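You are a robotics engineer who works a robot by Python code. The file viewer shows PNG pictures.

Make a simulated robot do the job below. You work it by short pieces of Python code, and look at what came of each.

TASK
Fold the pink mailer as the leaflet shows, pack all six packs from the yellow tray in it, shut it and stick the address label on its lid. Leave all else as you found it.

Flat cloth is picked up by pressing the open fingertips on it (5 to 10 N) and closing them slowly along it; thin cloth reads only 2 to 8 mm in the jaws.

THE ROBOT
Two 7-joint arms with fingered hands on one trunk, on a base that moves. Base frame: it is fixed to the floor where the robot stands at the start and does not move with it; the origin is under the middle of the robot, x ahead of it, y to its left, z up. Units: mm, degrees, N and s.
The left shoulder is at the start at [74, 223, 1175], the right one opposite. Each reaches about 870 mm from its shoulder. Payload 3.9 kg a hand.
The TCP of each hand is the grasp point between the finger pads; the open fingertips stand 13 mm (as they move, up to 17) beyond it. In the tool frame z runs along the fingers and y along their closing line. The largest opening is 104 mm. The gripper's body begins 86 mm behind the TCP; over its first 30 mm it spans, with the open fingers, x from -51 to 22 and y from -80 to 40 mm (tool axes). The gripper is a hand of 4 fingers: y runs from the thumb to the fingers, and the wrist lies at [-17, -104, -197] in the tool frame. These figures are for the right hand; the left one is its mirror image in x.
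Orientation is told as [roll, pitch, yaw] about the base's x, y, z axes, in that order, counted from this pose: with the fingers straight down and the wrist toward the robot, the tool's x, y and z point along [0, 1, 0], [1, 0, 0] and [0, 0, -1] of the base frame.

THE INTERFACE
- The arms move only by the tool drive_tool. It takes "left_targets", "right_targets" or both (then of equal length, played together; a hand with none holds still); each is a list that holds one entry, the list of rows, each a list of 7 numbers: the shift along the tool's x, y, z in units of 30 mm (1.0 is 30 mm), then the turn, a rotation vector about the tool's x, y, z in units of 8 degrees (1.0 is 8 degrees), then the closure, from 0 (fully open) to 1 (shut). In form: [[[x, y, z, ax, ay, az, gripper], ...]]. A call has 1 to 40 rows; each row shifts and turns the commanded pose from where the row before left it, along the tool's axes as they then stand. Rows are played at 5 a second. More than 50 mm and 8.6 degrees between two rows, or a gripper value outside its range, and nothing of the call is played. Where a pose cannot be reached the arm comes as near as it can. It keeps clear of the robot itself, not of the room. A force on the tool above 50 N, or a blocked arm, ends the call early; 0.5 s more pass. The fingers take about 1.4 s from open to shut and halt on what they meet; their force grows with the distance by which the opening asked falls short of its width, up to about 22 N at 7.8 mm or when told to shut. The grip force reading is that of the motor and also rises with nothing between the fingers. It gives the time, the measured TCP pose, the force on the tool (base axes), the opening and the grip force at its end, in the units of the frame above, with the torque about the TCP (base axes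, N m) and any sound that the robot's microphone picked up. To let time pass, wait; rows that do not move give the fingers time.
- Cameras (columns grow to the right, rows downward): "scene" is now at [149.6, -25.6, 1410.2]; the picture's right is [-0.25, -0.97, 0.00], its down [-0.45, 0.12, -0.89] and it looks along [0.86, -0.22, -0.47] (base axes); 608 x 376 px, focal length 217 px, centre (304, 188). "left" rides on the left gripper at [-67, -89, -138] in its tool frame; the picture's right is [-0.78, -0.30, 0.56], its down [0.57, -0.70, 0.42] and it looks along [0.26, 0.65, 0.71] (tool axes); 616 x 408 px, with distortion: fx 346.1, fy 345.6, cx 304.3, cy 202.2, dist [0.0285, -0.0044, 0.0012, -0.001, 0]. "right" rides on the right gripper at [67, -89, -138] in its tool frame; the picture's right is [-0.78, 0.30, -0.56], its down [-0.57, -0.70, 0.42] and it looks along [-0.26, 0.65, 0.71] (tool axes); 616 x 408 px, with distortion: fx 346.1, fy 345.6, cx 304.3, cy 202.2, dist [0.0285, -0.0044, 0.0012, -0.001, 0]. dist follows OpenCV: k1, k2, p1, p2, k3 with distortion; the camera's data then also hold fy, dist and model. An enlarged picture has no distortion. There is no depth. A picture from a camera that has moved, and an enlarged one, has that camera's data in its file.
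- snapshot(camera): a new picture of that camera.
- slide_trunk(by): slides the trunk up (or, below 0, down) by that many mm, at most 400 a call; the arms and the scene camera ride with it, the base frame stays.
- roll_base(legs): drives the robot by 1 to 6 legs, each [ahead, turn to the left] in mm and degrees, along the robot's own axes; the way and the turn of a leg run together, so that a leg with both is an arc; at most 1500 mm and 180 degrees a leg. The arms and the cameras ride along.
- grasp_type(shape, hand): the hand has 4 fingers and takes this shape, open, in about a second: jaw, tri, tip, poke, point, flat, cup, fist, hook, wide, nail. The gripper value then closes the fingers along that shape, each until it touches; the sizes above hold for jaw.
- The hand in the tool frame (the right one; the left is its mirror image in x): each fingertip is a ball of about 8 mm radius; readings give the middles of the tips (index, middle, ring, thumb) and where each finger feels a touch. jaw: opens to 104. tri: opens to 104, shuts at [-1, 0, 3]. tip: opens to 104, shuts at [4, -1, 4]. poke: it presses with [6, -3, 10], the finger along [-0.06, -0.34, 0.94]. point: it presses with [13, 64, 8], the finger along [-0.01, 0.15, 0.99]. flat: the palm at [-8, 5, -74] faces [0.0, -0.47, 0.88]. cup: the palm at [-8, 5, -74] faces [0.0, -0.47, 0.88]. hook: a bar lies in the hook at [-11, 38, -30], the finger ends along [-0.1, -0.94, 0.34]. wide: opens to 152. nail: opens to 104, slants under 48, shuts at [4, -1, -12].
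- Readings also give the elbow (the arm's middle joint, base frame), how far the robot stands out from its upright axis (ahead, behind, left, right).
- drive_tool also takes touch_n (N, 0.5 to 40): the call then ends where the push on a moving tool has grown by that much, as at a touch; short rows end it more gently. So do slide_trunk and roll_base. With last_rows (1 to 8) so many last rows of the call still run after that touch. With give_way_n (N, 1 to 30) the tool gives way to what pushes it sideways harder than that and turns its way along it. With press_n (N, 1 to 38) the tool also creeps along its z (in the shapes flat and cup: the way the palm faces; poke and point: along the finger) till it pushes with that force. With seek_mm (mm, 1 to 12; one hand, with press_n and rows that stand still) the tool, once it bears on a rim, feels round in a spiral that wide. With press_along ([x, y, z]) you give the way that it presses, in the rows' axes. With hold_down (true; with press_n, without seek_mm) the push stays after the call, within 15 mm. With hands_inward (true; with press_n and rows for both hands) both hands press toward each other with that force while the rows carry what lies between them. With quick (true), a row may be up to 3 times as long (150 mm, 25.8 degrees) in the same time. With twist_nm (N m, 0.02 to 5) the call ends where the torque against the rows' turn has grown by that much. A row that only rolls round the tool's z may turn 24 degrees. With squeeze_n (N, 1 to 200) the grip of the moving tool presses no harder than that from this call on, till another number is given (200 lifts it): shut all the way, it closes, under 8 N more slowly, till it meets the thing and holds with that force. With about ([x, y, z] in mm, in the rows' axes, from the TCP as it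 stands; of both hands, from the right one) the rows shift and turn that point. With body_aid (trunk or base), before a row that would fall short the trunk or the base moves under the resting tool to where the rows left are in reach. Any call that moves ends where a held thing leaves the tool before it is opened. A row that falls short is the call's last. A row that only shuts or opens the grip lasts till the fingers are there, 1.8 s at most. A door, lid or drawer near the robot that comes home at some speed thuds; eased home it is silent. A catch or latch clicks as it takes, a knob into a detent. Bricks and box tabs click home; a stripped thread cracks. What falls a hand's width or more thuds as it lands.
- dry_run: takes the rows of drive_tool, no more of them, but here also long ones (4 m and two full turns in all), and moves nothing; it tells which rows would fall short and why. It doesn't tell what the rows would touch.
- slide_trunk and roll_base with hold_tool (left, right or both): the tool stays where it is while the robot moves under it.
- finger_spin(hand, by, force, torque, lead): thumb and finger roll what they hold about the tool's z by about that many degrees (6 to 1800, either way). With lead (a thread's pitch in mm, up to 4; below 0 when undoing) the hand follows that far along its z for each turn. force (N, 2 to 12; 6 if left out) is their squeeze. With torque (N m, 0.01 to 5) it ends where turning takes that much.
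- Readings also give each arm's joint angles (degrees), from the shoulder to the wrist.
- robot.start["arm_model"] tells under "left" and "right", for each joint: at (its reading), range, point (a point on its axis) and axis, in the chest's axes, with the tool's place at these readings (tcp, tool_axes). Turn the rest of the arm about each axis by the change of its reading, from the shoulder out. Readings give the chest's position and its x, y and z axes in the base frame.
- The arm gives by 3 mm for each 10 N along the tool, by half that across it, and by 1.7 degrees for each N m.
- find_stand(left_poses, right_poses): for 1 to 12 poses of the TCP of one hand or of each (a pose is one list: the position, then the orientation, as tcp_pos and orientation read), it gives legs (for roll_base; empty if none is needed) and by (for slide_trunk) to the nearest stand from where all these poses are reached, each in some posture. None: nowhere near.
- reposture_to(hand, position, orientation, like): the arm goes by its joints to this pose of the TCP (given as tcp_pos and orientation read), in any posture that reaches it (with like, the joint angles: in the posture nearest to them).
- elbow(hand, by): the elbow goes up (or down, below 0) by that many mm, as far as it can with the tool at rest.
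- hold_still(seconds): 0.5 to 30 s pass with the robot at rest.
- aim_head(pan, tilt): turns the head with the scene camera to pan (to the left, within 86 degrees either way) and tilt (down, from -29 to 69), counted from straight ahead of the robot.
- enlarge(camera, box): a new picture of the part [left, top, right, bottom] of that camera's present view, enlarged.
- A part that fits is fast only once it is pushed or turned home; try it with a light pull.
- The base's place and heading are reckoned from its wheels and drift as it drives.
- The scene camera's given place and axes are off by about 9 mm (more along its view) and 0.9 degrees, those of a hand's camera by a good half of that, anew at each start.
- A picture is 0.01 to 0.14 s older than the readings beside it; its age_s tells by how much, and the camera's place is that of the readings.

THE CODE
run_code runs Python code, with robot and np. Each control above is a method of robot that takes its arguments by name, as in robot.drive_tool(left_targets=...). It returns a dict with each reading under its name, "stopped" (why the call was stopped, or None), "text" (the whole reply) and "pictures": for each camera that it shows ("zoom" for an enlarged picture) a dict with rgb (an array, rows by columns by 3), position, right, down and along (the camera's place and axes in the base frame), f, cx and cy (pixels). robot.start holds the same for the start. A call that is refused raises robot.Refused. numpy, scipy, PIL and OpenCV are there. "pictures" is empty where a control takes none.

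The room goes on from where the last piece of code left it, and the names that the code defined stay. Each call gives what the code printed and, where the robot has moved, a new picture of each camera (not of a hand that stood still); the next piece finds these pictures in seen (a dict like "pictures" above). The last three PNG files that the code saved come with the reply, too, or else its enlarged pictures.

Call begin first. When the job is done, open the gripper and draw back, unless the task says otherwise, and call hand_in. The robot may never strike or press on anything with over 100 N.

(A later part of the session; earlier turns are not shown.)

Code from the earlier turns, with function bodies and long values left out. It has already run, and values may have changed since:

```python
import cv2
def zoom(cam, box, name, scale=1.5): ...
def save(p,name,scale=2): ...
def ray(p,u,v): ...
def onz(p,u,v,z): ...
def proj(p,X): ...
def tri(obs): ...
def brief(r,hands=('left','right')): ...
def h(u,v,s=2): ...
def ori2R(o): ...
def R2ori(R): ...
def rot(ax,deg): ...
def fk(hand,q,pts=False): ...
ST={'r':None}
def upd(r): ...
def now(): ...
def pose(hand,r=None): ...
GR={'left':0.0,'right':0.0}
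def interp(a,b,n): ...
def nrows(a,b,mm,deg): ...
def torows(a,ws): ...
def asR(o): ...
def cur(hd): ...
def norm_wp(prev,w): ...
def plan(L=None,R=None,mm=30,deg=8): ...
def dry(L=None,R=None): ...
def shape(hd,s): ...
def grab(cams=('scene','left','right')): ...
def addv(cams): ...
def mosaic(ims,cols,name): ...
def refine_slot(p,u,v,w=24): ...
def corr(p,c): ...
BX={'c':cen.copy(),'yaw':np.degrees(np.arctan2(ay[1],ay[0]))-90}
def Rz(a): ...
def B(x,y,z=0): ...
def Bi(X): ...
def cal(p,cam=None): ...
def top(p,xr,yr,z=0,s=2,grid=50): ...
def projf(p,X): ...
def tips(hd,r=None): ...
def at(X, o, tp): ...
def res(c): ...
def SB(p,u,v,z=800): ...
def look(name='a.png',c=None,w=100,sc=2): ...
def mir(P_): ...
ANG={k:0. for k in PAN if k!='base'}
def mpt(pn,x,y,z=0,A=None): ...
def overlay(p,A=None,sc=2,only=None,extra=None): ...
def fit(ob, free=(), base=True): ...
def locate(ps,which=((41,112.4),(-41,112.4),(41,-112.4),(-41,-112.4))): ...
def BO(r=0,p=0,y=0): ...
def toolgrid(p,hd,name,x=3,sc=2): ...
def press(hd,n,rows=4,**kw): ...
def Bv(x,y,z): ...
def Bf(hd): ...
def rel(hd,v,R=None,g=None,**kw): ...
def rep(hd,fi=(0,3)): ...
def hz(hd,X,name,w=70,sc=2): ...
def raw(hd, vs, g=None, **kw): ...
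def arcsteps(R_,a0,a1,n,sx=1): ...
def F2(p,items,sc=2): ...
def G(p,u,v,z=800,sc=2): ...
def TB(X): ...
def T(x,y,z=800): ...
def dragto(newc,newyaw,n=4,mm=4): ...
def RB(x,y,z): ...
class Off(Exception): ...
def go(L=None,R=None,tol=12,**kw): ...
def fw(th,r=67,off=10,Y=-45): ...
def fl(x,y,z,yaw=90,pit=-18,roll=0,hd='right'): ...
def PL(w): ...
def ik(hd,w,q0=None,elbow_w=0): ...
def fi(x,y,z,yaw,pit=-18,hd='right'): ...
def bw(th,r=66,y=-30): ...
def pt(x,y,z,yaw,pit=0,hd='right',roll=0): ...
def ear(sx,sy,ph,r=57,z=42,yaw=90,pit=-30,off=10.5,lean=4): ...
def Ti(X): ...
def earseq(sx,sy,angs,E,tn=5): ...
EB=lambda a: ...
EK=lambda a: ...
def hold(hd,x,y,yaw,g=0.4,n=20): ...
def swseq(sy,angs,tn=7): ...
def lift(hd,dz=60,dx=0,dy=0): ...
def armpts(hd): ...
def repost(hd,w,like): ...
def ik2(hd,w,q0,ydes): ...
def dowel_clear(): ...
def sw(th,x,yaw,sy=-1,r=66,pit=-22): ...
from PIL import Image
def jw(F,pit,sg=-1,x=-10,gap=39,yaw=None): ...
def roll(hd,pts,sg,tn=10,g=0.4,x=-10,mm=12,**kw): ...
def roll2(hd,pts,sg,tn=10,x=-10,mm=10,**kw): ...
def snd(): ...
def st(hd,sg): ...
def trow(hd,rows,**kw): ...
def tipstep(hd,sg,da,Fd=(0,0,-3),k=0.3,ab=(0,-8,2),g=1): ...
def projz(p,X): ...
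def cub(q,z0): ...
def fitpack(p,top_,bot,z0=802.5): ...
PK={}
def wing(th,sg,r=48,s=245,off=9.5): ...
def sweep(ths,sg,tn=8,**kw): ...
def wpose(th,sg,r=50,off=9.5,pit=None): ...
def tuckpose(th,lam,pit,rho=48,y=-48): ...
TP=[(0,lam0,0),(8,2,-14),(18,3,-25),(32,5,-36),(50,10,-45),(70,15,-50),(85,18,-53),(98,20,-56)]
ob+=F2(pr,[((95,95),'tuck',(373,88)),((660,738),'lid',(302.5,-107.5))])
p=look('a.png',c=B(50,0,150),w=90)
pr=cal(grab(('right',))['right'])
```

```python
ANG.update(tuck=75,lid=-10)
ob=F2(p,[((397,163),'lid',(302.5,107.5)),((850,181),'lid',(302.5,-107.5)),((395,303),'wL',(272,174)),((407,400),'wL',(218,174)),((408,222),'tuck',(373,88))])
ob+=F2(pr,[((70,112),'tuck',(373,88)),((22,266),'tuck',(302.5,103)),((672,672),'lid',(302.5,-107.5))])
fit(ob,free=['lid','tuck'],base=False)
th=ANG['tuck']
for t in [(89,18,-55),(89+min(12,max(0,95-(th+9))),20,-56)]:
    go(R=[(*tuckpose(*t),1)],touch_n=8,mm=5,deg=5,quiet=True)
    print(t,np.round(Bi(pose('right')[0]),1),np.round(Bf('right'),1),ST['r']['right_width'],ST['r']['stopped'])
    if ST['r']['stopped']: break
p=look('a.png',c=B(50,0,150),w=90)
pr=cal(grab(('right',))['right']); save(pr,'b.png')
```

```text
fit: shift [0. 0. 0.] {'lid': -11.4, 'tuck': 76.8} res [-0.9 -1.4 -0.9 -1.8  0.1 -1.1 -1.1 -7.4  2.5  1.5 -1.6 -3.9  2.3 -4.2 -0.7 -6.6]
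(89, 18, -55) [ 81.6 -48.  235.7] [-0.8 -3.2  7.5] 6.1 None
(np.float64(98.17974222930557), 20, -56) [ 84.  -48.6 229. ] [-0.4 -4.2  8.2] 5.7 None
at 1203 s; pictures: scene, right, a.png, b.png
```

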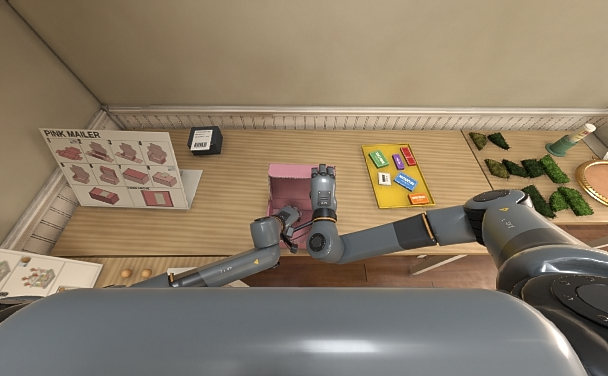

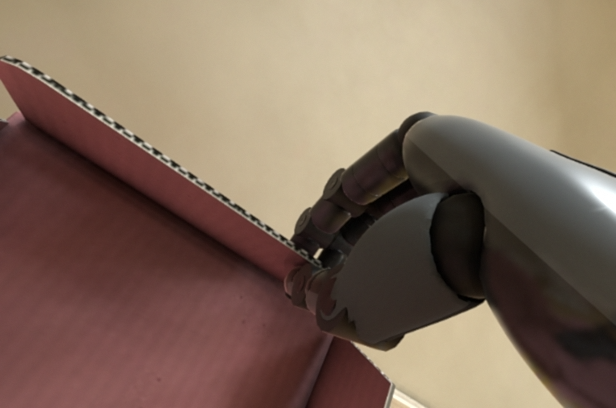

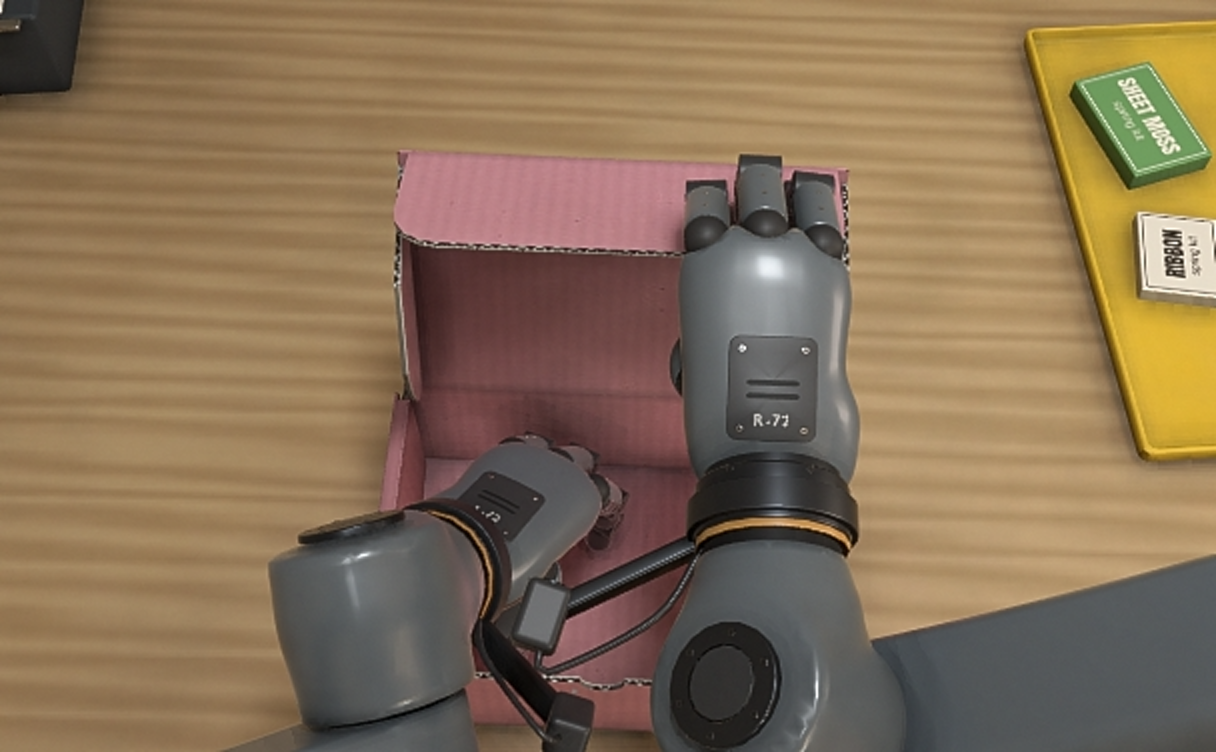

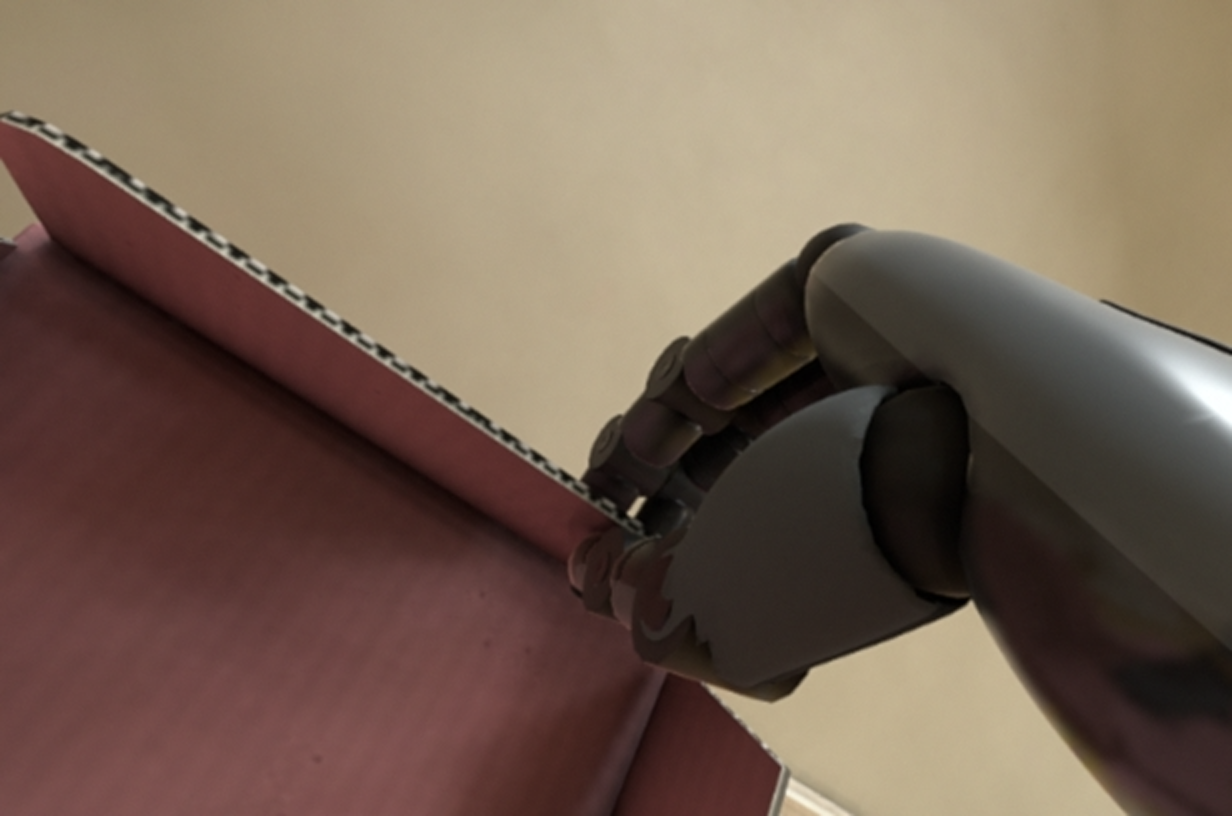

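```python
for t in [(82,14,-53),(68,6,-51)]:
    go(R=[(*tuckpose(*t),1)],mm=6,deg=5,quiet=True)
    print(t,np.round(Bi(pose('right')[0]),1),np.round(Bf('right'),1))
trow('right',[[0,0,0,0,0,0,g] for g in (0.9,0.75,0.6,0.5,0.5)]); GR['right']=0.5
P,R=pose('right')
go(R=[(P-R[:,2]*45+Bv(0,-15,0),R,0.5)],touch_n=4)
go(R=[(B(0,-200,270),BO(0,-30,10),0.3),(B(-20,-260,180),BO(0,0,15),0.2)])
rel('left',(0,0,8)); lift('left',85,-20,0)
go(L=[(B(-60,60,120),BO(0,0,-25),0.4),(B(-80,200,140),BO(0,-10,-45),0.4)],touch_n=4)
p=look('a.png',c=B(20,0,100),w=90)
```

```text
(82, 14, -53) [ 73.2 -47.8 239.6] [-0.2 -3.4  4.6]
(68, 6, -51) [ 55.  -48.9 248.3] [-0.2 -3.5  1.8]
R [ 974.7  103.8 1075.4] [  0.1 -50.9  -8.9] F [-0.1 -0.2  0. ] w 50.2 ff 0.1 elb [ 768.2 -204.3 1227.3]
  > left_touch: [[-14.5, 39.8, 12.3], [13.2, 37.0, 11.6], -, [-4.9, -45.7, 12.0]]
R [908.9 -88.1 981.5] [0.4 0.  7. ] F [0.6 0.4 1. ] w 82.7 ff 0.1 elb [ 646.7 -297.  1424.5]
  > left_touch: [[-15.1, 40.0, 12.5], [13.3, 36.6, 12.7], -, [-3.8, -45.3, 11.4]]
L [967.  200.2 814.9] [ -0.2  -0.1 -33.4] F [ 0.9 -1.1  4.8] w 63.3 ff 0.0 elb [ 720.   549.5 1126.8]
  > left_touch: [-, [12.0, 38.0, 13.0], -, [-3.5, -43.6, 12.8]]
  off left [-1.5  1.1 -8.3] 0.4
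L [914.1 377.3 941.5] [  0.   -9.7 -53.6] F [-0.1  0.5  0.5] w 60.6 ff 0.0 elb [ 664.2  714.1 1310.1]
at 1224 s; pictures: scene, right, left, a.png
```

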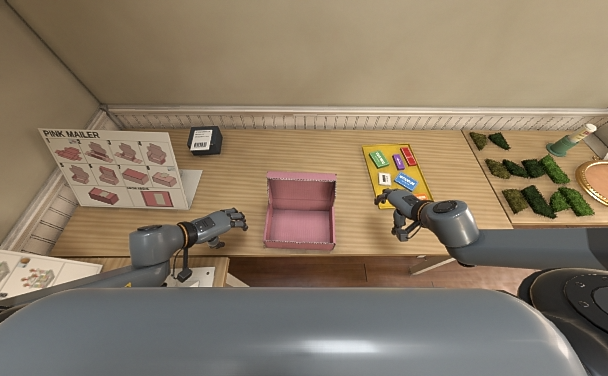

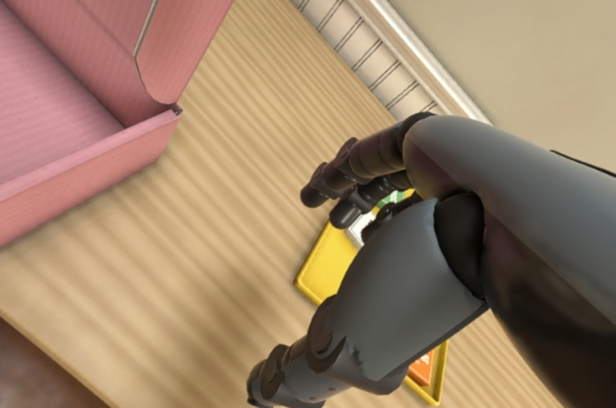

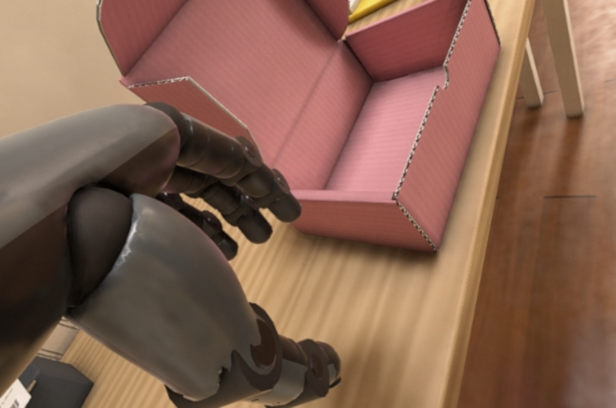

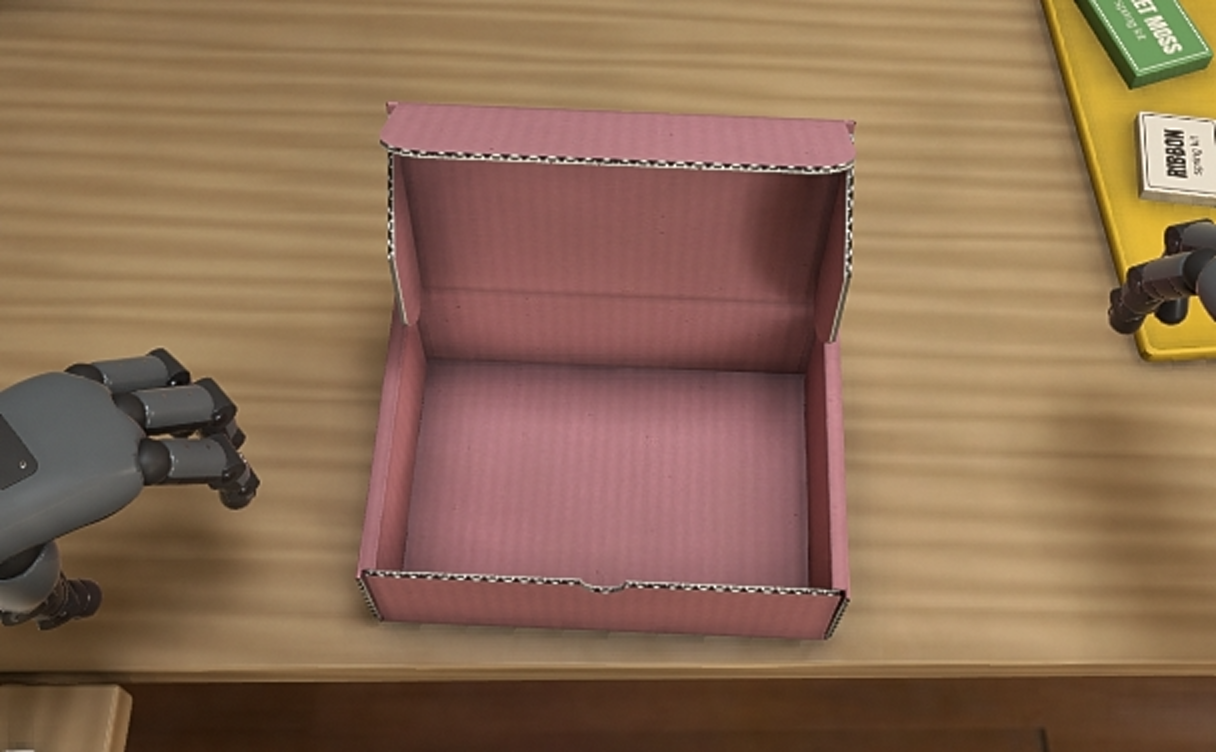

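```python
ANG.update(tuck=62,lid=0,K=85)
ob=F2(p,[((365,573),'F',(-152,116)),((839,592),'F',(-152,-116)),((383,620),'base',(-76.5,118)),((826,637),'base',(-76.5,-118)),
((426,360),'base',(75,111)),((804,374),'base',(75,-111)),((388,103),'lid',(302.5,107.5)),((855,121),'lid',(302.5,-107.5)),((391,259),'wL',(272,174)),((407,323),'wL',(218,174)),((831,340),'wR',(218,-174)),((849,278),'wR',(272,-174)),((400,152),'tuck',(373,88)),((832,170),'tuck',(373,-88))])
fit(ob,free=['F','K','lid','wL','wR','tuck'])
print(BX,Ti(BX['c']),mpt('lid',302.5,0),mpt('tuck',373,0),mpt('wR',245,-174),mpt('wL',245,174))
def P6(X,yaw): return [float(v) for v in (*X,0,0,yaw)]
picks=[P6((*PK['green'][:2],815),102),P6((*PK['purple'][:2],815),89),P6((1245,-340,815),92),P6((*PK['white'][:2],815),-13.6),P6((*PK['blue'][:2],815),-46.7),P6((*PK['orange'][:2],815),91)]
places=[P6(B(0,45,20),BX['yaw']),P6(B(0,-45,20),BX['yaw']),P6(B(-55,45,110),BX['yaw']),P6(B(-55,-45,110),BX['yaw'])]
r=robot.find_stand(right_poses=picks+places); print(r['text'])
r=robot.find_stand(right_poses=picks); print(r['text'])
r=robot.find_stand(right_poses=picks[3:]+places); print(r['text'])
```

```text
fit: shift [ 0.  -0.4 -0. ] {'F': 90.7, 'K': 83.0, 'lid': 2.3, 'wL': 96.7, 'wR': 91.8, 'tuck': 56.6} res [-0.1 -0.2  1.5  0.1 -0.9 -0.8  0.2 -0.2  0.   0.1  1.2  0.7 -0.6  0.  -0.5  0.1  0.7  0.3 -0.8 -0.1  0.7  0.2 -0.7  0.2  1.7  0.2 -2.3 -0.5]
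{'c': array([964.8, 166.1, 802. ]), 'yaw': np.float64(-8.608890292218465)} [94.1 30.6  2. ] [ 97.9   0.  224.9] [ 42.4   0.  268.4] [  27.  -105.4  173. ] [ 27.4  99.7 173. ]
legs: [[0.0, -76.0], [309.2, 0.0], [0.0, 106.0]]
by: -300.0
legs: [[0.0, -26.6], [335.4, 0.0], [0.0, 26.6]]
by: -100.0
legs: [[0.0, -45.0], [106.1, 0.0], [0.0, 45.0]]
by: -400.0
at 1224 s; pictures: scene
```

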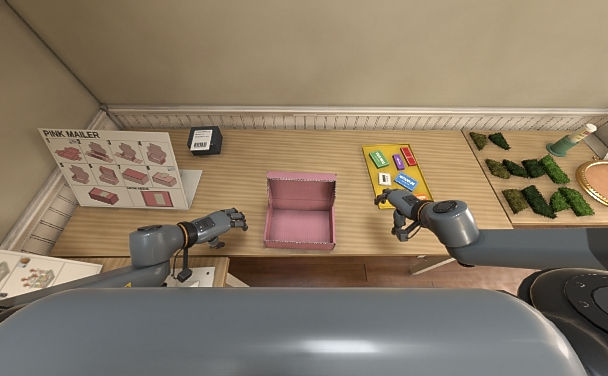

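```python
shape('right','tri'); GR['right']=0; print(ST['r']['right_fingertips'],ST['r']['right_width'])
for g in (0.15,0.3,0.5,0.7):
    trow('right',[[0,0,0,0,0,0,g]]); print(g,ST['r']['right_fingertips'],ST['r']['right_width'])
GR['right']=0.7
def ikz(hd,w,dz=0,dx=0):
    return ik(hd,(np.array(w[0])-np.array([dx*0.994,-dx*0.11,dz]),w[1]))
W={'green':((*PK['green'][:2],815),12.3),'purple':((*PK['purple'][:2],815),-0.6),'red':((*PK['red'][:2],815),2.4),'white':((*PK['white'][:2],815),-13.6),'blue':((*PK['blue'][:2],815),-46.7),'blue2':((*PK['blue'][:2],815),43.3),'orange':((*PK['orange'][:2],815),91),
'pl':(B(0,50,15),-8.6),'pr':(B(0,-35,15),-8.6),'carry':(B(-50,-100,105),-8.6)}
for dz,dx in ((-150,0),(-200,0),(-200,40)):
    print('--',dz,dx)
    for k,(X,yw) in W.items():
        q,e,el,wr=ikz('right',(np.array(X,float),ori2R([0,0,yw])),dz,dx)
        print(k,np.round(q),round(e,1),np.round(el),round(np.linalg.norm(wr-np.array([80,-222,2]))))
```

```text
[[12.4, 57.2, 3.3], [-10.7, 58.5, 4.2], [-30.0, -6.8, -48.5], [-0.6, -59.5, 1.3]] 101.7
0.15 [[12.1, 51.1, 3.7], [-11.7, 51.8, 4.1], [-29.3, -7.0, -53.7], [0.2, -53.1, 2.8]] 87.4
0.3 [[11.3, 43.0, 4.5], [-10.8, 44.4, 4.2], [-30.4, -7.6, -53.2], [0.2, -44.8, 2.5]] 72.3
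0.5 [[10.5, 34.3, 4.2], [-10.6, 33.2, 3.6], [-29.6, -7.4, -53.7], [-0.8, -35.3, 2.7]] 51.1
0.7 [[8.6, 22.0, 2.6], [-10.4, 21.3, 3.0], [-30.6, -7.5, -53.5], [0.3, -20.0, 2.0]] 29.0
-- -150 0
green [ 52.  44. -57.  46.  85. -37. -17.] 0.0 [ 308. -370. -106.] 631
purple [ 50.  50. -59.  45.  84. -34.  -7.] 0.0 [ 293. -394.  -99.] 632
red [ 56.  41. -49.  21.  91. -36. -33.] 34.3 [ 326. -351.  -93.] 646
white [  73.   71. -120.   88.   22.  -20.  105.] 0.0 [ 270. -447.   12.] 515
blue [  64.   73. -106.   87.   37.  -41.  109.] 0.0 [ 251. -460.   -9.] 529
blue2 [  58.   61. -111.   37.    2.   52.   73.] 0.0 [ 273. -432.  -62.] 622
orange [  57.   51. -147.   14.   23.   90.   33.] 1.5 [ 283. -407.  -98.] 640
pl [  56.   31. -100.  117.   13.  -87.  115.] 0.0 [ 324. -309. -134.] 401
pr [  56.   48. -105.  126.    7.  -80.  116.] 0.0 [ 300. -384. -102.] 352
carry [ 107.   47. -147.  144.   13.  -65.  150.] 34.5 [ 345. -321.  115.] 269
-- -200 0
green [ 55.  53. -62.  57.  85. -38.  -9.] 0.0 [ 299. -400.  -76.] 615
purple [ 53.  59. -65.  56.  85. -35.   1.] 0.0 [ 281. -423.  -66.] 616
red [ 60.  43. -49.  21.  91. -41. -32.] 21.5 [ 332. -355.  -72.] 647
white [  80.   76. -121.   96.   32.  -23.   94.] 0.0 [ 255. -455.   44.] 495
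blue [  68.   79. -105.   94.   42.  -44.  104.] 0.0 [ 236. -470.   19.] 509
blue2 [  63.   69. -110.   47.   -4.   51.   79.] 0.0 [ 262. -451.  -22.] 605
orange [  63.   64. -119.   31.   -8.   86.   39.] 0.0 [ 275. -437.  -40.] 626
pl [ 62.  34. -98. 124.  20. -91. 116.] 0.0 [ 339. -313. -102.] 375
pr [  62.   52. -104.  134.   13.  -84.  115.] 0.0 [ 310. -390.  -68.] 323
carry [ 129.   37. -147.  144.   35.  -49.  151.] 65.3 [ 317. -247.  204.] 288
-- -200 40
green [ 56.  65. -74.  74.  85. -31.   3.] 0.0 [ 271. -439.  -44.] 579
purple [ 56.  71. -79.  73.  84. -26.  14.] 0.0 [ 252. -457.  -29.] 582
red [ 52.  50. -44.  36.  87. -45. -26.] 0.0 [ 299. -396.  -84.] 641
white [  76.   83. -118.  104.   25.  -26.   97.] 0.0 [ 224. -474.   45.] 460
blue [  68.   85. -107.  102.   36.  -45.  109.] 0.0 [ 209. -483.   32.] 475
blue2 [  61.   79. -107.   61.   -8.   46.   78.] 0.0 [ 227. -475.   -0.] 574
orange [  63.   76. -113.   49.  -17.   79.   40.] 0.0 [ 238. -468.   -7.] 597
pl [ 58.  32. -99. 128.  15. -97. 117.] 0.0 [ 327. -312. -126.] 353
pr [  57.   51. -105.  139.    8.  -89.  117.] 0.0 [ 299. -393.  -89.] 297
carry [ 152.    8. -147.  144.   43.  -27.  172.] 86.5 [235. -83. 246.] 289
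at 1230 s; pictures: scene, right
```

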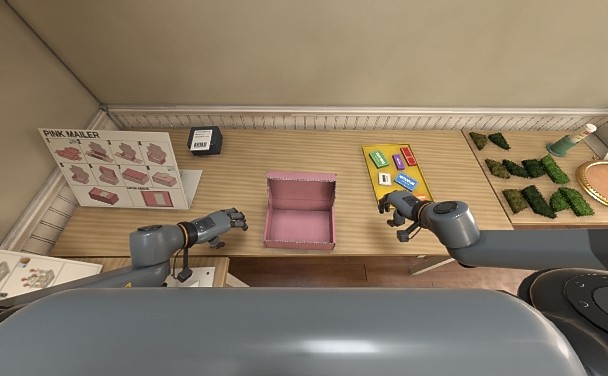

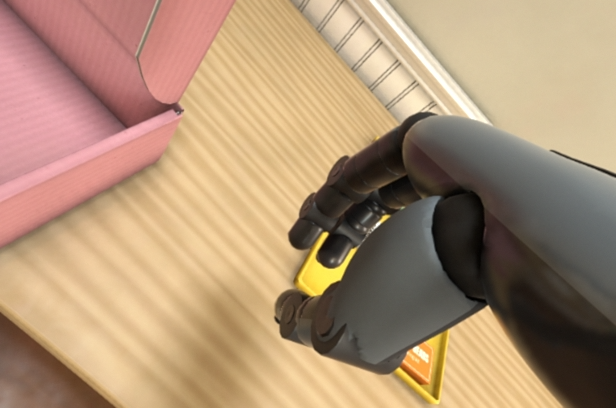

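```python
go(L=[(T(120,260,1060),ori2R([0,-25,-25]),0.4),(T(300,270,1180),ori2R([0,-45,-10]),0.4)])
print(ST['r']['left_joint angles'],dowel_clear())
def gw(w): return float(np.clip((102.5-w)/103,0,1))
def chestz(): return ST['r']['chest position'][2]
def trunk(z):
    d=z-chestz()
    if abs(d)>8:
        upd(robot.slide_trunk(by=float(d))); 
        if ST['r']['stopped']: raise Off(ST['r']['stopped'])
    print('chest',chestz(),'R',ST['r']['right_tcp_pos'],'L',ST['r']['left_tcp_pos'],dowel_clear())
def packov(hd,name='b.png',z0=802.5,keys=None):
    pr=cal(grab((hd,))[hd]); im=cv2.resize(pr['rgb'],None,fx=2,fy=2,interpolation=cv2.INTER_CUBIC)
    for k in (keys or PK):
        t,b=cub(PK[k],z0)
        if ((t-np.array(pr['position']))@np.array(pr['along'])).min()<20: continue
        uv=np.array([np.array(projf(pr,x)).ravel()[:2] for x in t])*2
        if np.abs(uv).max()<4000: cv2.polylines(im,[uv.astype(np.int32)],True,(0,255,255),1)
    Image.fromarray(im).save(name); return pr
X=np.r_[PK['blue'][:2],0]
go(R=[(np.array([1050,-230,1000.]),ori2R([0,0,-15]),0.3),(X+[0,0,1000],ori2R([0,0,-46.7]),gw(76))])
trunk(1262)
print(ST['r']['right_joint angles'])
pr=packov('right')
```

```text
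L [1193.6  382.  1181. ] [ -0.2 -45.2  -9.8] F [-0.2  0.8  0.4] w 60.6 ff 0.1 elb [ 702.4  613.6 1161.1]
[-1.0, 41.6, -20.5, 119.5, -23.6, -34.6, 61.9] [295, 243, 276, 225]
R [1123.1 -304.4 1000.7] [ -0.3   0.  -47. ] F [-0.1 -0.4 -0.5] w 79.6 ff 0.0 elb [ 761.7 -265.3 1409.5]
chest 1262.1 R [1123.1, -304.0, 876.2] L [1194.4, 382.7, 1056.9] [222, 145, 197, 112]
[72.4, 76.2, -113.4, 91.4, 41.0, -41.4, 108.7]
at 1238 s; pictures: scene, right, left, b.png
```

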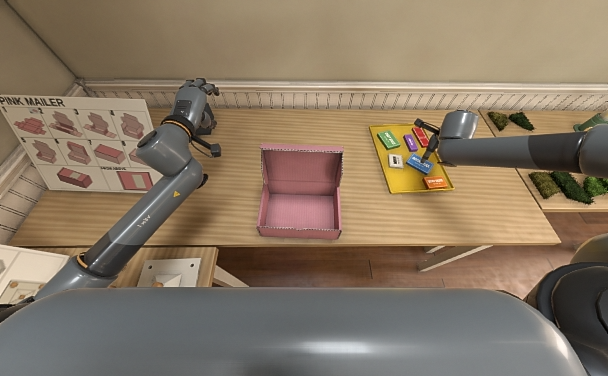

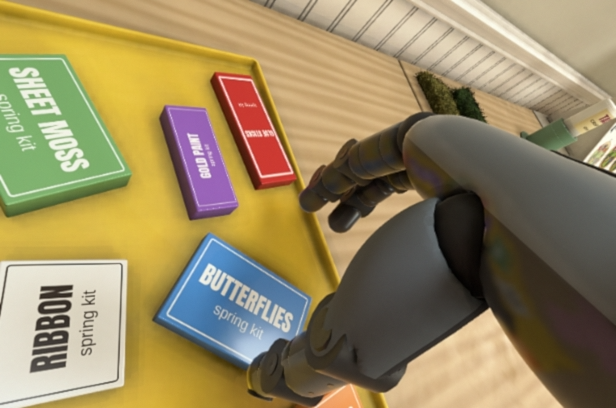

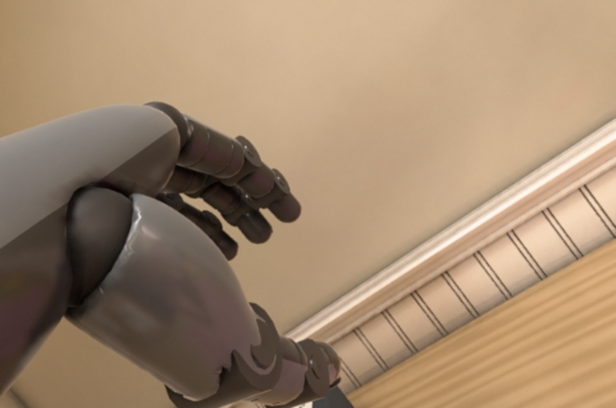

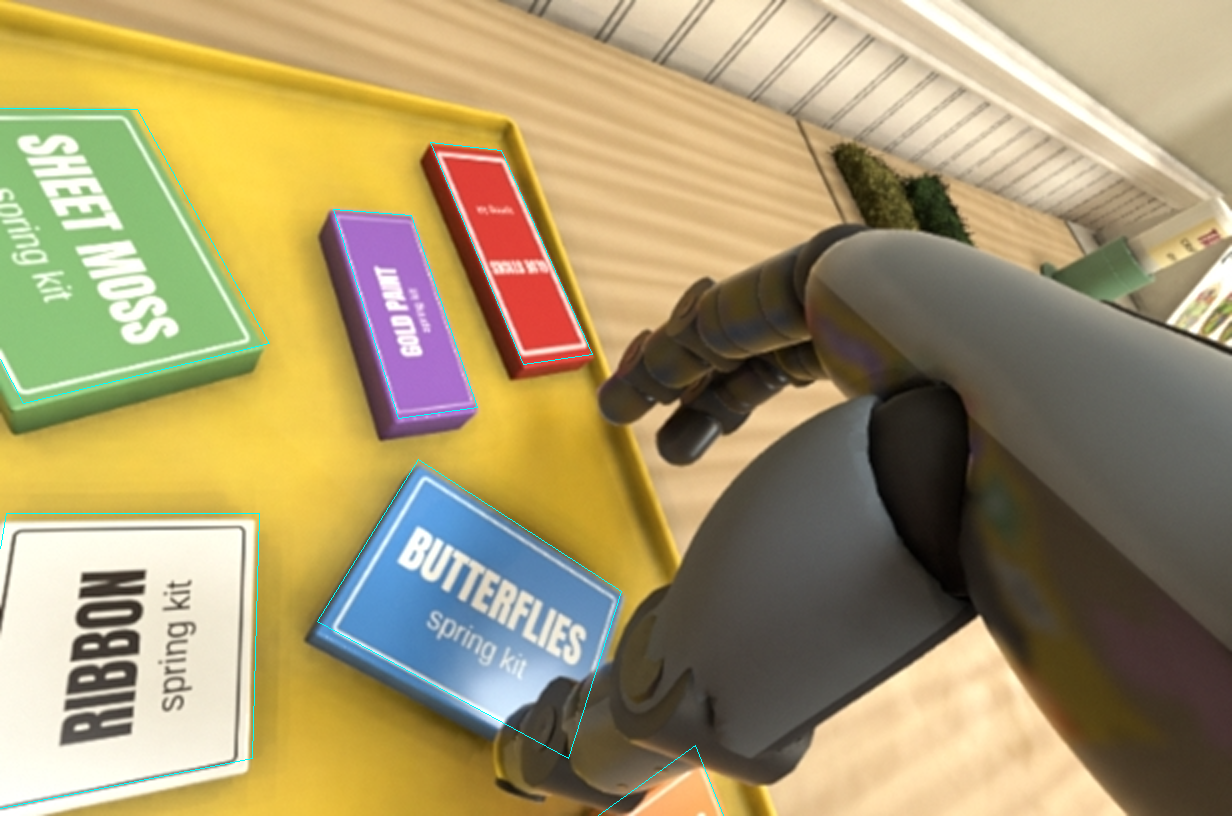

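```python
upd(robot.elbow(hand='left',by=150)); brief(ST['r'],('left',)); print(dowel_clear())
def grip(X,yaw,w,sq=10,ztop=826,pit=0,opn=None):
    R=ori2R([0,pit,yaw]); g=gw(w+16) if opn is None else gw(opn)
    go(R=[(np.r_[X[:2],ztop+12],R,g)],quiet=True,pad=1)
    go(R=[(np.r_[X[:2],812],R,g)],touch_n=2.0,mm=3,quiet=True)
    print('down',np.round(pose('right')[0],1),np.round(Bf('right'),1),ST['r'].get('right_touch'),ST['r']['stopped'])
    g1=gw(w+2)
    trow('right',[[0,0,0,0,0,0,(g+g1)/2],[0,0,0,0,0,0,g1],[0,0,0,0,0,0,g1+.04],[0,0,0,0,0,0,1],[0,0,0,0,0,0,1]],squeeze_n=sq); GR['right']=1
    print('shut',ST['r']['right_width'],ST['r']['right_finger_force'],np.round(Bf('right'),1),ST['r'].get('right_touch'),ST['r']['right_fingertips'])
grip(PK['blue'],-46.7,57)
hz('right',np.r_[PK['blue'][:2],810],'b.png',w=120)
```

```text
L [1194.8  382.4 1056.8] [ -0.2 -45.3  -9.9] F [ 0.5 -0.2  0.9] w 60.6 ff 0.1 elb [ 770.7  693.6 1189.4]
[346, 295, 337, 274]
down [1123.2 -304.   816.7] [1.9 0.8 0.2] [None, [-10.6, 45.4, 13.5], None, None] stopped in row 9 (right hand): the force on the tool changed by as much as was asked; the commanded pose now lies on the row's line, as far along as the tool got
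shut 53.5 9.8 [ 0.7 -0.5  1.3] [[10.2, 31.1, 4.6], [-10.8, 31.8, 4.5], None, [-0.4, -26.8, 3.3]] [[10.1, 37.4, 4.3], [-10.0, 37.3, 3.7], [-30.7, -6.4, -62.2], [-0.4, -32.7, 3.3]]
at 1245 s; pictures: scene, right, b.png
```

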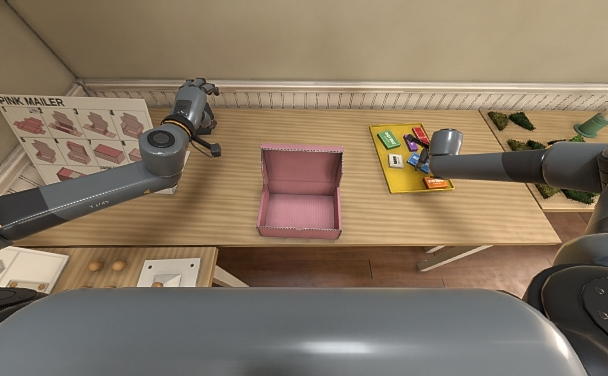

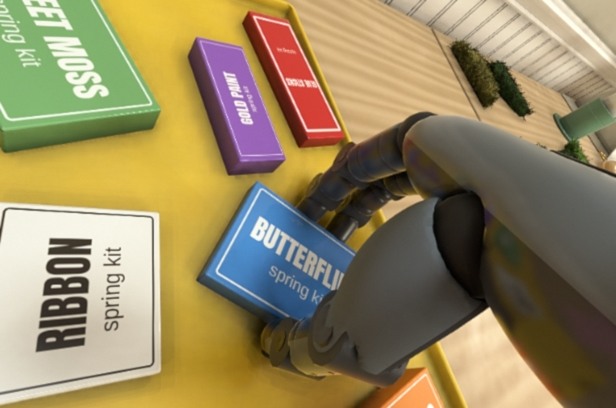

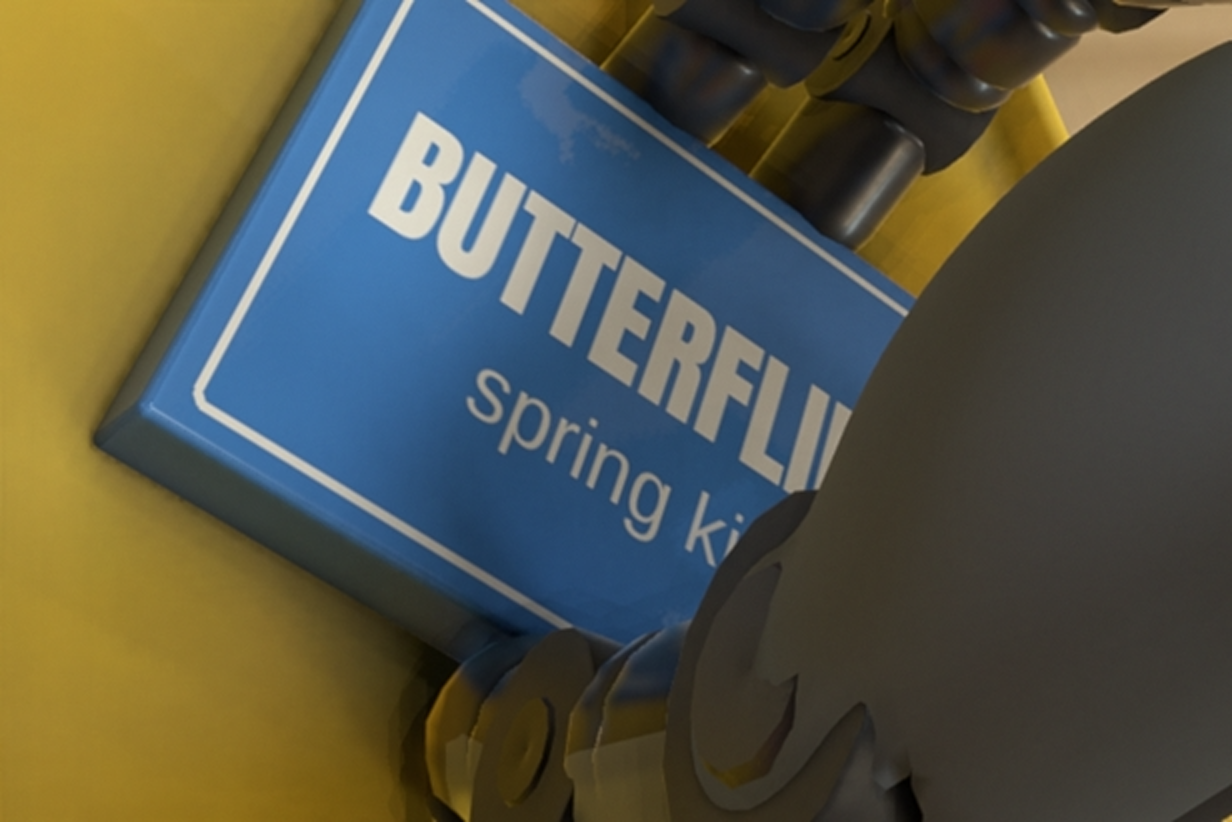

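```python
def up(n=4,d=6):
    raw('right',[(0,0,d)]*n+[(0,0,0)]*3)
    print('up',ST['r']['right_width'],ST['r']['right_finger_force'],ST['r'].get('right_mean force'),ST['r'].get('right_touch'),ST['r']['stopped'],snd())
up()
hz('right',pose('right')[0]+[0,0,-5],'b.png',w=120)
```

```text
up 53.0 10.2 [-0.05, -0.07, -0.25] [[9.4, 31.4, 3.5], [-10.9, 31.1, 4.0], None, [0.9, -26.5, 2.9]] None []
at 1246 s; pictures: scene, right, b.png
```

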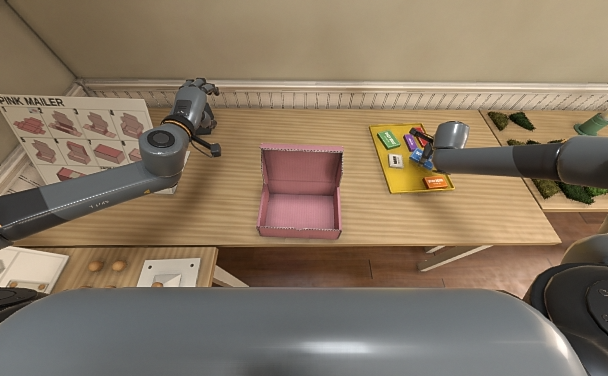

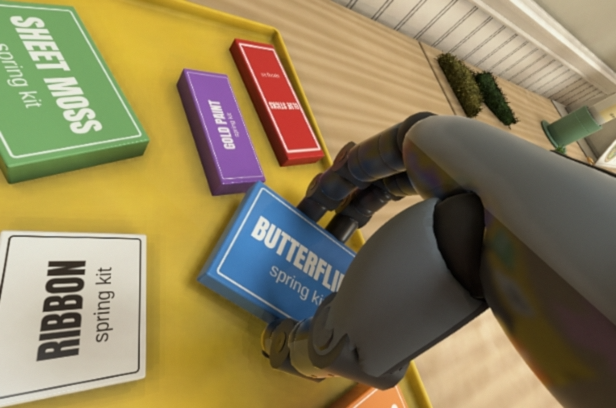

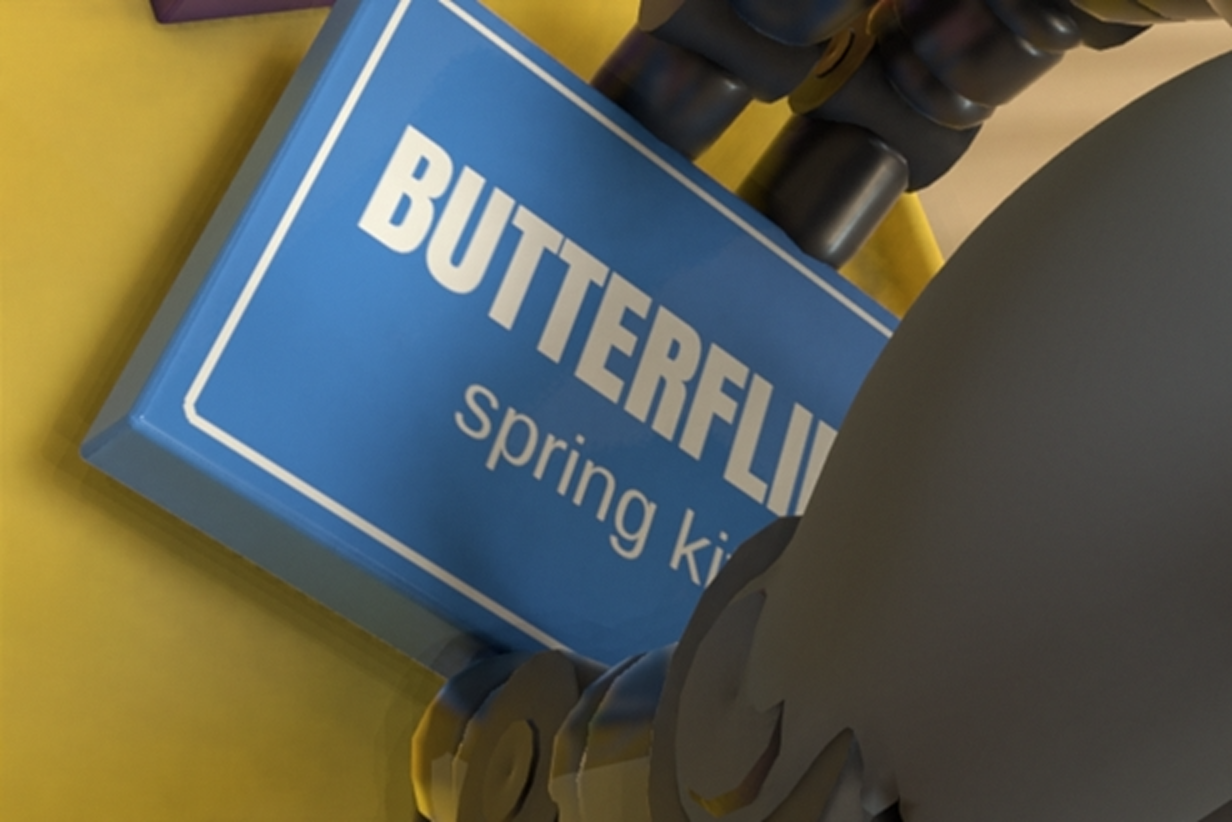

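```python
def carry(y,x=0,yaw=0,zc=105):
    P,R=pose('right')
    go(R=[(np.r_[P[:2],880],R,1),(B(30,-270,90),BO(0,0,yaw),1)],mm=25,deg=7,quiet=True)
    d=1382-chestz()
    if abs(d)>10:
        upd(robot.slide_trunk(by=float(d),hold_tool='right')); print('trunk',ST['r']['stopped'],chestz(),np.round(Bi(pose('right')[0])))
    go(R=[(B(-45,-230,zc),BO(0,0,yaw),1),(B(-45,y,zc),BO(0,0,yaw),1),(B(x,y,zc-5),BO(0,0,yaw),1)],mm=20,pad=1)
carry(-38,-2)
p=look('a.png',c=B(20,0,60),w=80)
```

```text
trunk None 1381.0 [  28. -268.   87.]
R [955.6 128.1 903.3] [ 0.2  0.  -8.6] F [-0.6  0.8 -0.6] w 53.4 ff 10.1 elb [ 810.9 -185.5 1250.1]
  > right_touch: [[9.5, 30.5, 3.6], [-11.1, 30.5, 4.0], -, [-0.6, -26.9, 3.6]]
at 1256 s; pictures: scene, right, left, a.png
```

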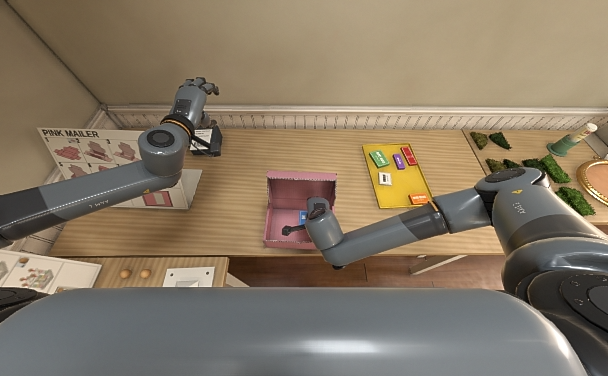

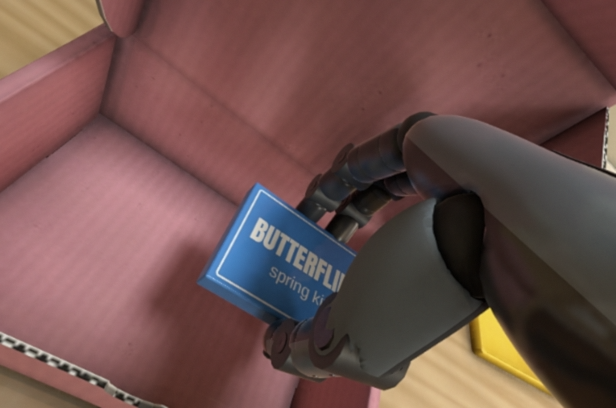

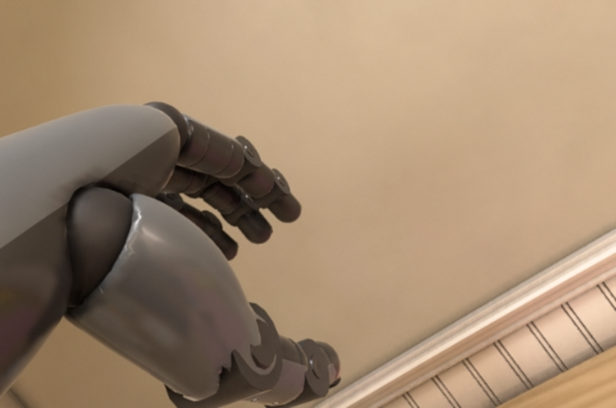

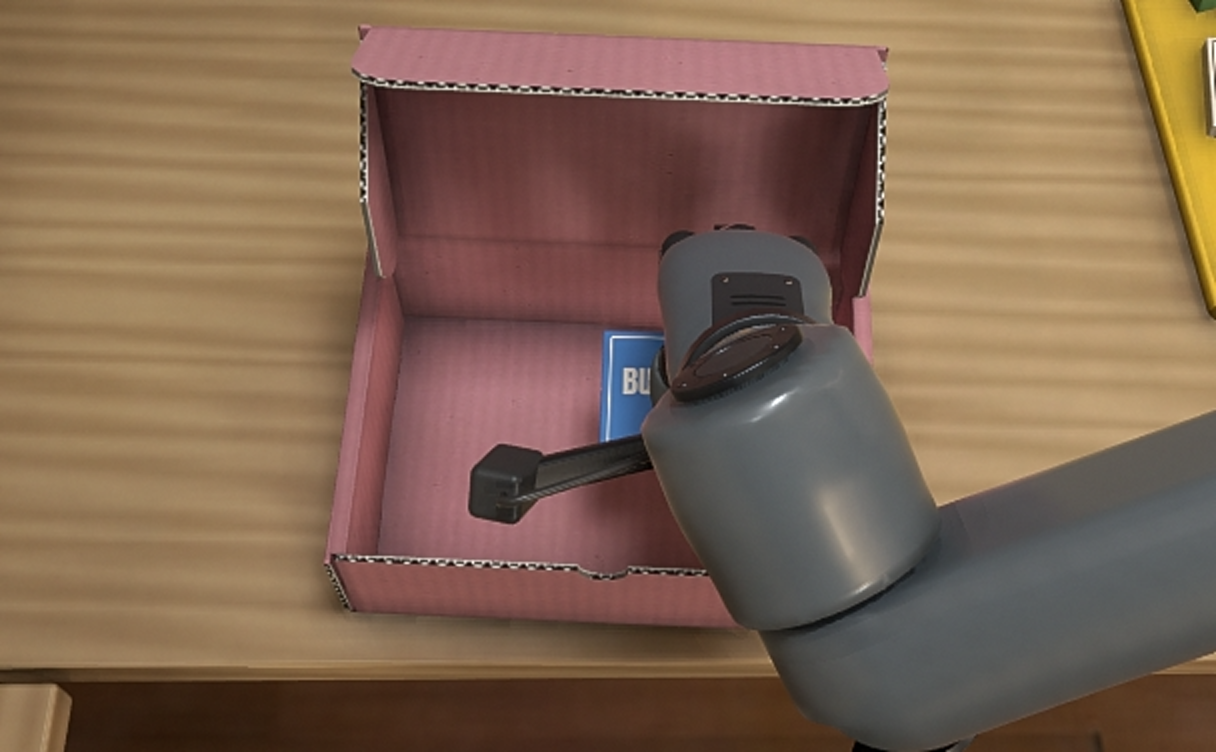

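```python
def place(x,y,zs,w,yaw=0,opn=10,zc=105):
    R=BO(0,0,yaw)
    go(R=[(B(x,y,zs+32),R,1)],touch_n=3,mm=10,quiet=True)
    if ST['r']['stopped']: print('early',ST['r']['stopped'],ST['r'].get('right_touch')); return False
    go(R=[(B(x,y,zs+8),R,1)],touch_n=2.0,mm=3,quiet=True)
    P=Bi(pose('right')[0]); print('down',np.round(P,1),np.round(Bf('right'),1),ST['r'].get('right_touch'),ST['r']['stopped'])
    if P[2]>zs+18: print('too high'); return False
    g=gw(w+opn)
    trow('right',[[0,0,0,0,0,0,gw(w+1)],[0,0,0,0,0,0,g],[0,0,0,0,0,0,g],[0,0,0,0,0,0,g]]); GR['right']=g
    print('open',ST['r']['right_width'],ST['r'].get('right_touch'),snd())
    go(R=[(B(x,y,zs+45),R,g)],mm=8,quiet=True,pad=1)
    go(R=[(B(x,y,zc-5),R,g),(B(-45,y,zc),R,g),(B(-45,-230,zc),R,g)],mm=25,quiet=True,pad=1)
    return True
place(-2,-42,0,57)
p=look('a.png',c=B(20,0,60),w=80)
```

```text
down [ -2.  -41.7  14.3] [-0.1 -0.3  0.9] [[11.2, 31.8, 6.0], [-11.6, 30.8, 4.3], None, [0.1, -27.5, 2.7]] stopped in row 8 (right hand): the force on the tool changed by as much as was asked; the commanded pose now lies on the row's line, as far along as the tool got
open 71.5 [None, [-11.4, 45.4, 13.2], None, None] []
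at 1267 s; pictures: scene, right, a.png
```

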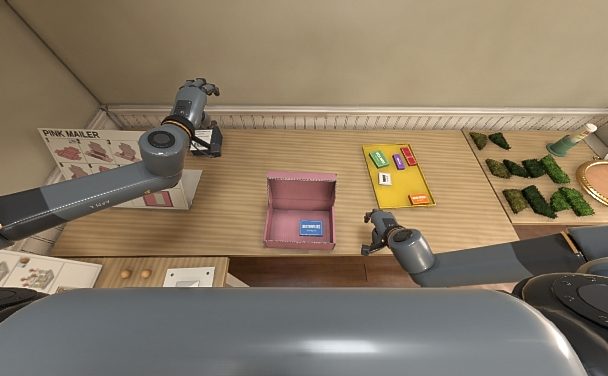

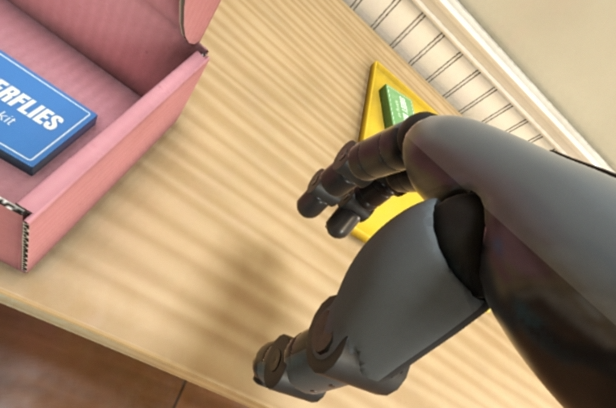

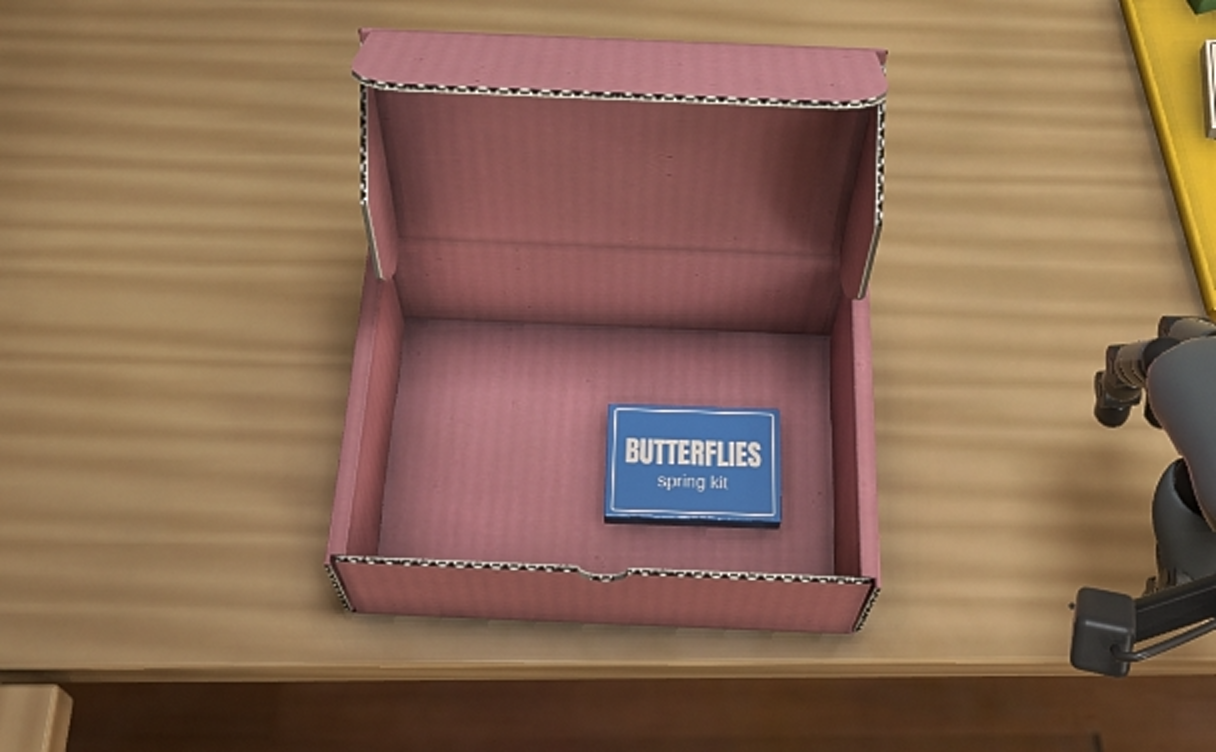

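```python
def hover(k,yaw,opn,cz,pit=0,X=None):
    X=np.r_[(PK[k][:2] if X is None else X[:2]),0]; d=chestz()-cz
    R=ori2R([0,pit,yaw])
    go(R=[(np.array([1030,-190,max(930,860+d*0.6)]),ori2R([0,0,yaw/2]),gw(opn)),(X+[0,0,872+d],R,gw(opn))],quiet=True)
    trunk(cz)
    print(ST['r']['right_joint angles'])
hover('green',12.3,102.5,1190,pit=-1)
pr=packov('right',keys=['green','purple','red','white'])
```

```text
off right [1.4 3.7 1.6] 0.4
chest 1190.3 R [1251.8, -219.8, 875.3] L [1193.0, 381.9, 985.8] [290, 229, 287, 215]
[86.5, 57.1, -134.8, 54.1, 6.4, 24.1, 115.2]
at 1274 s; pictures: scene, right, left, b.png
```

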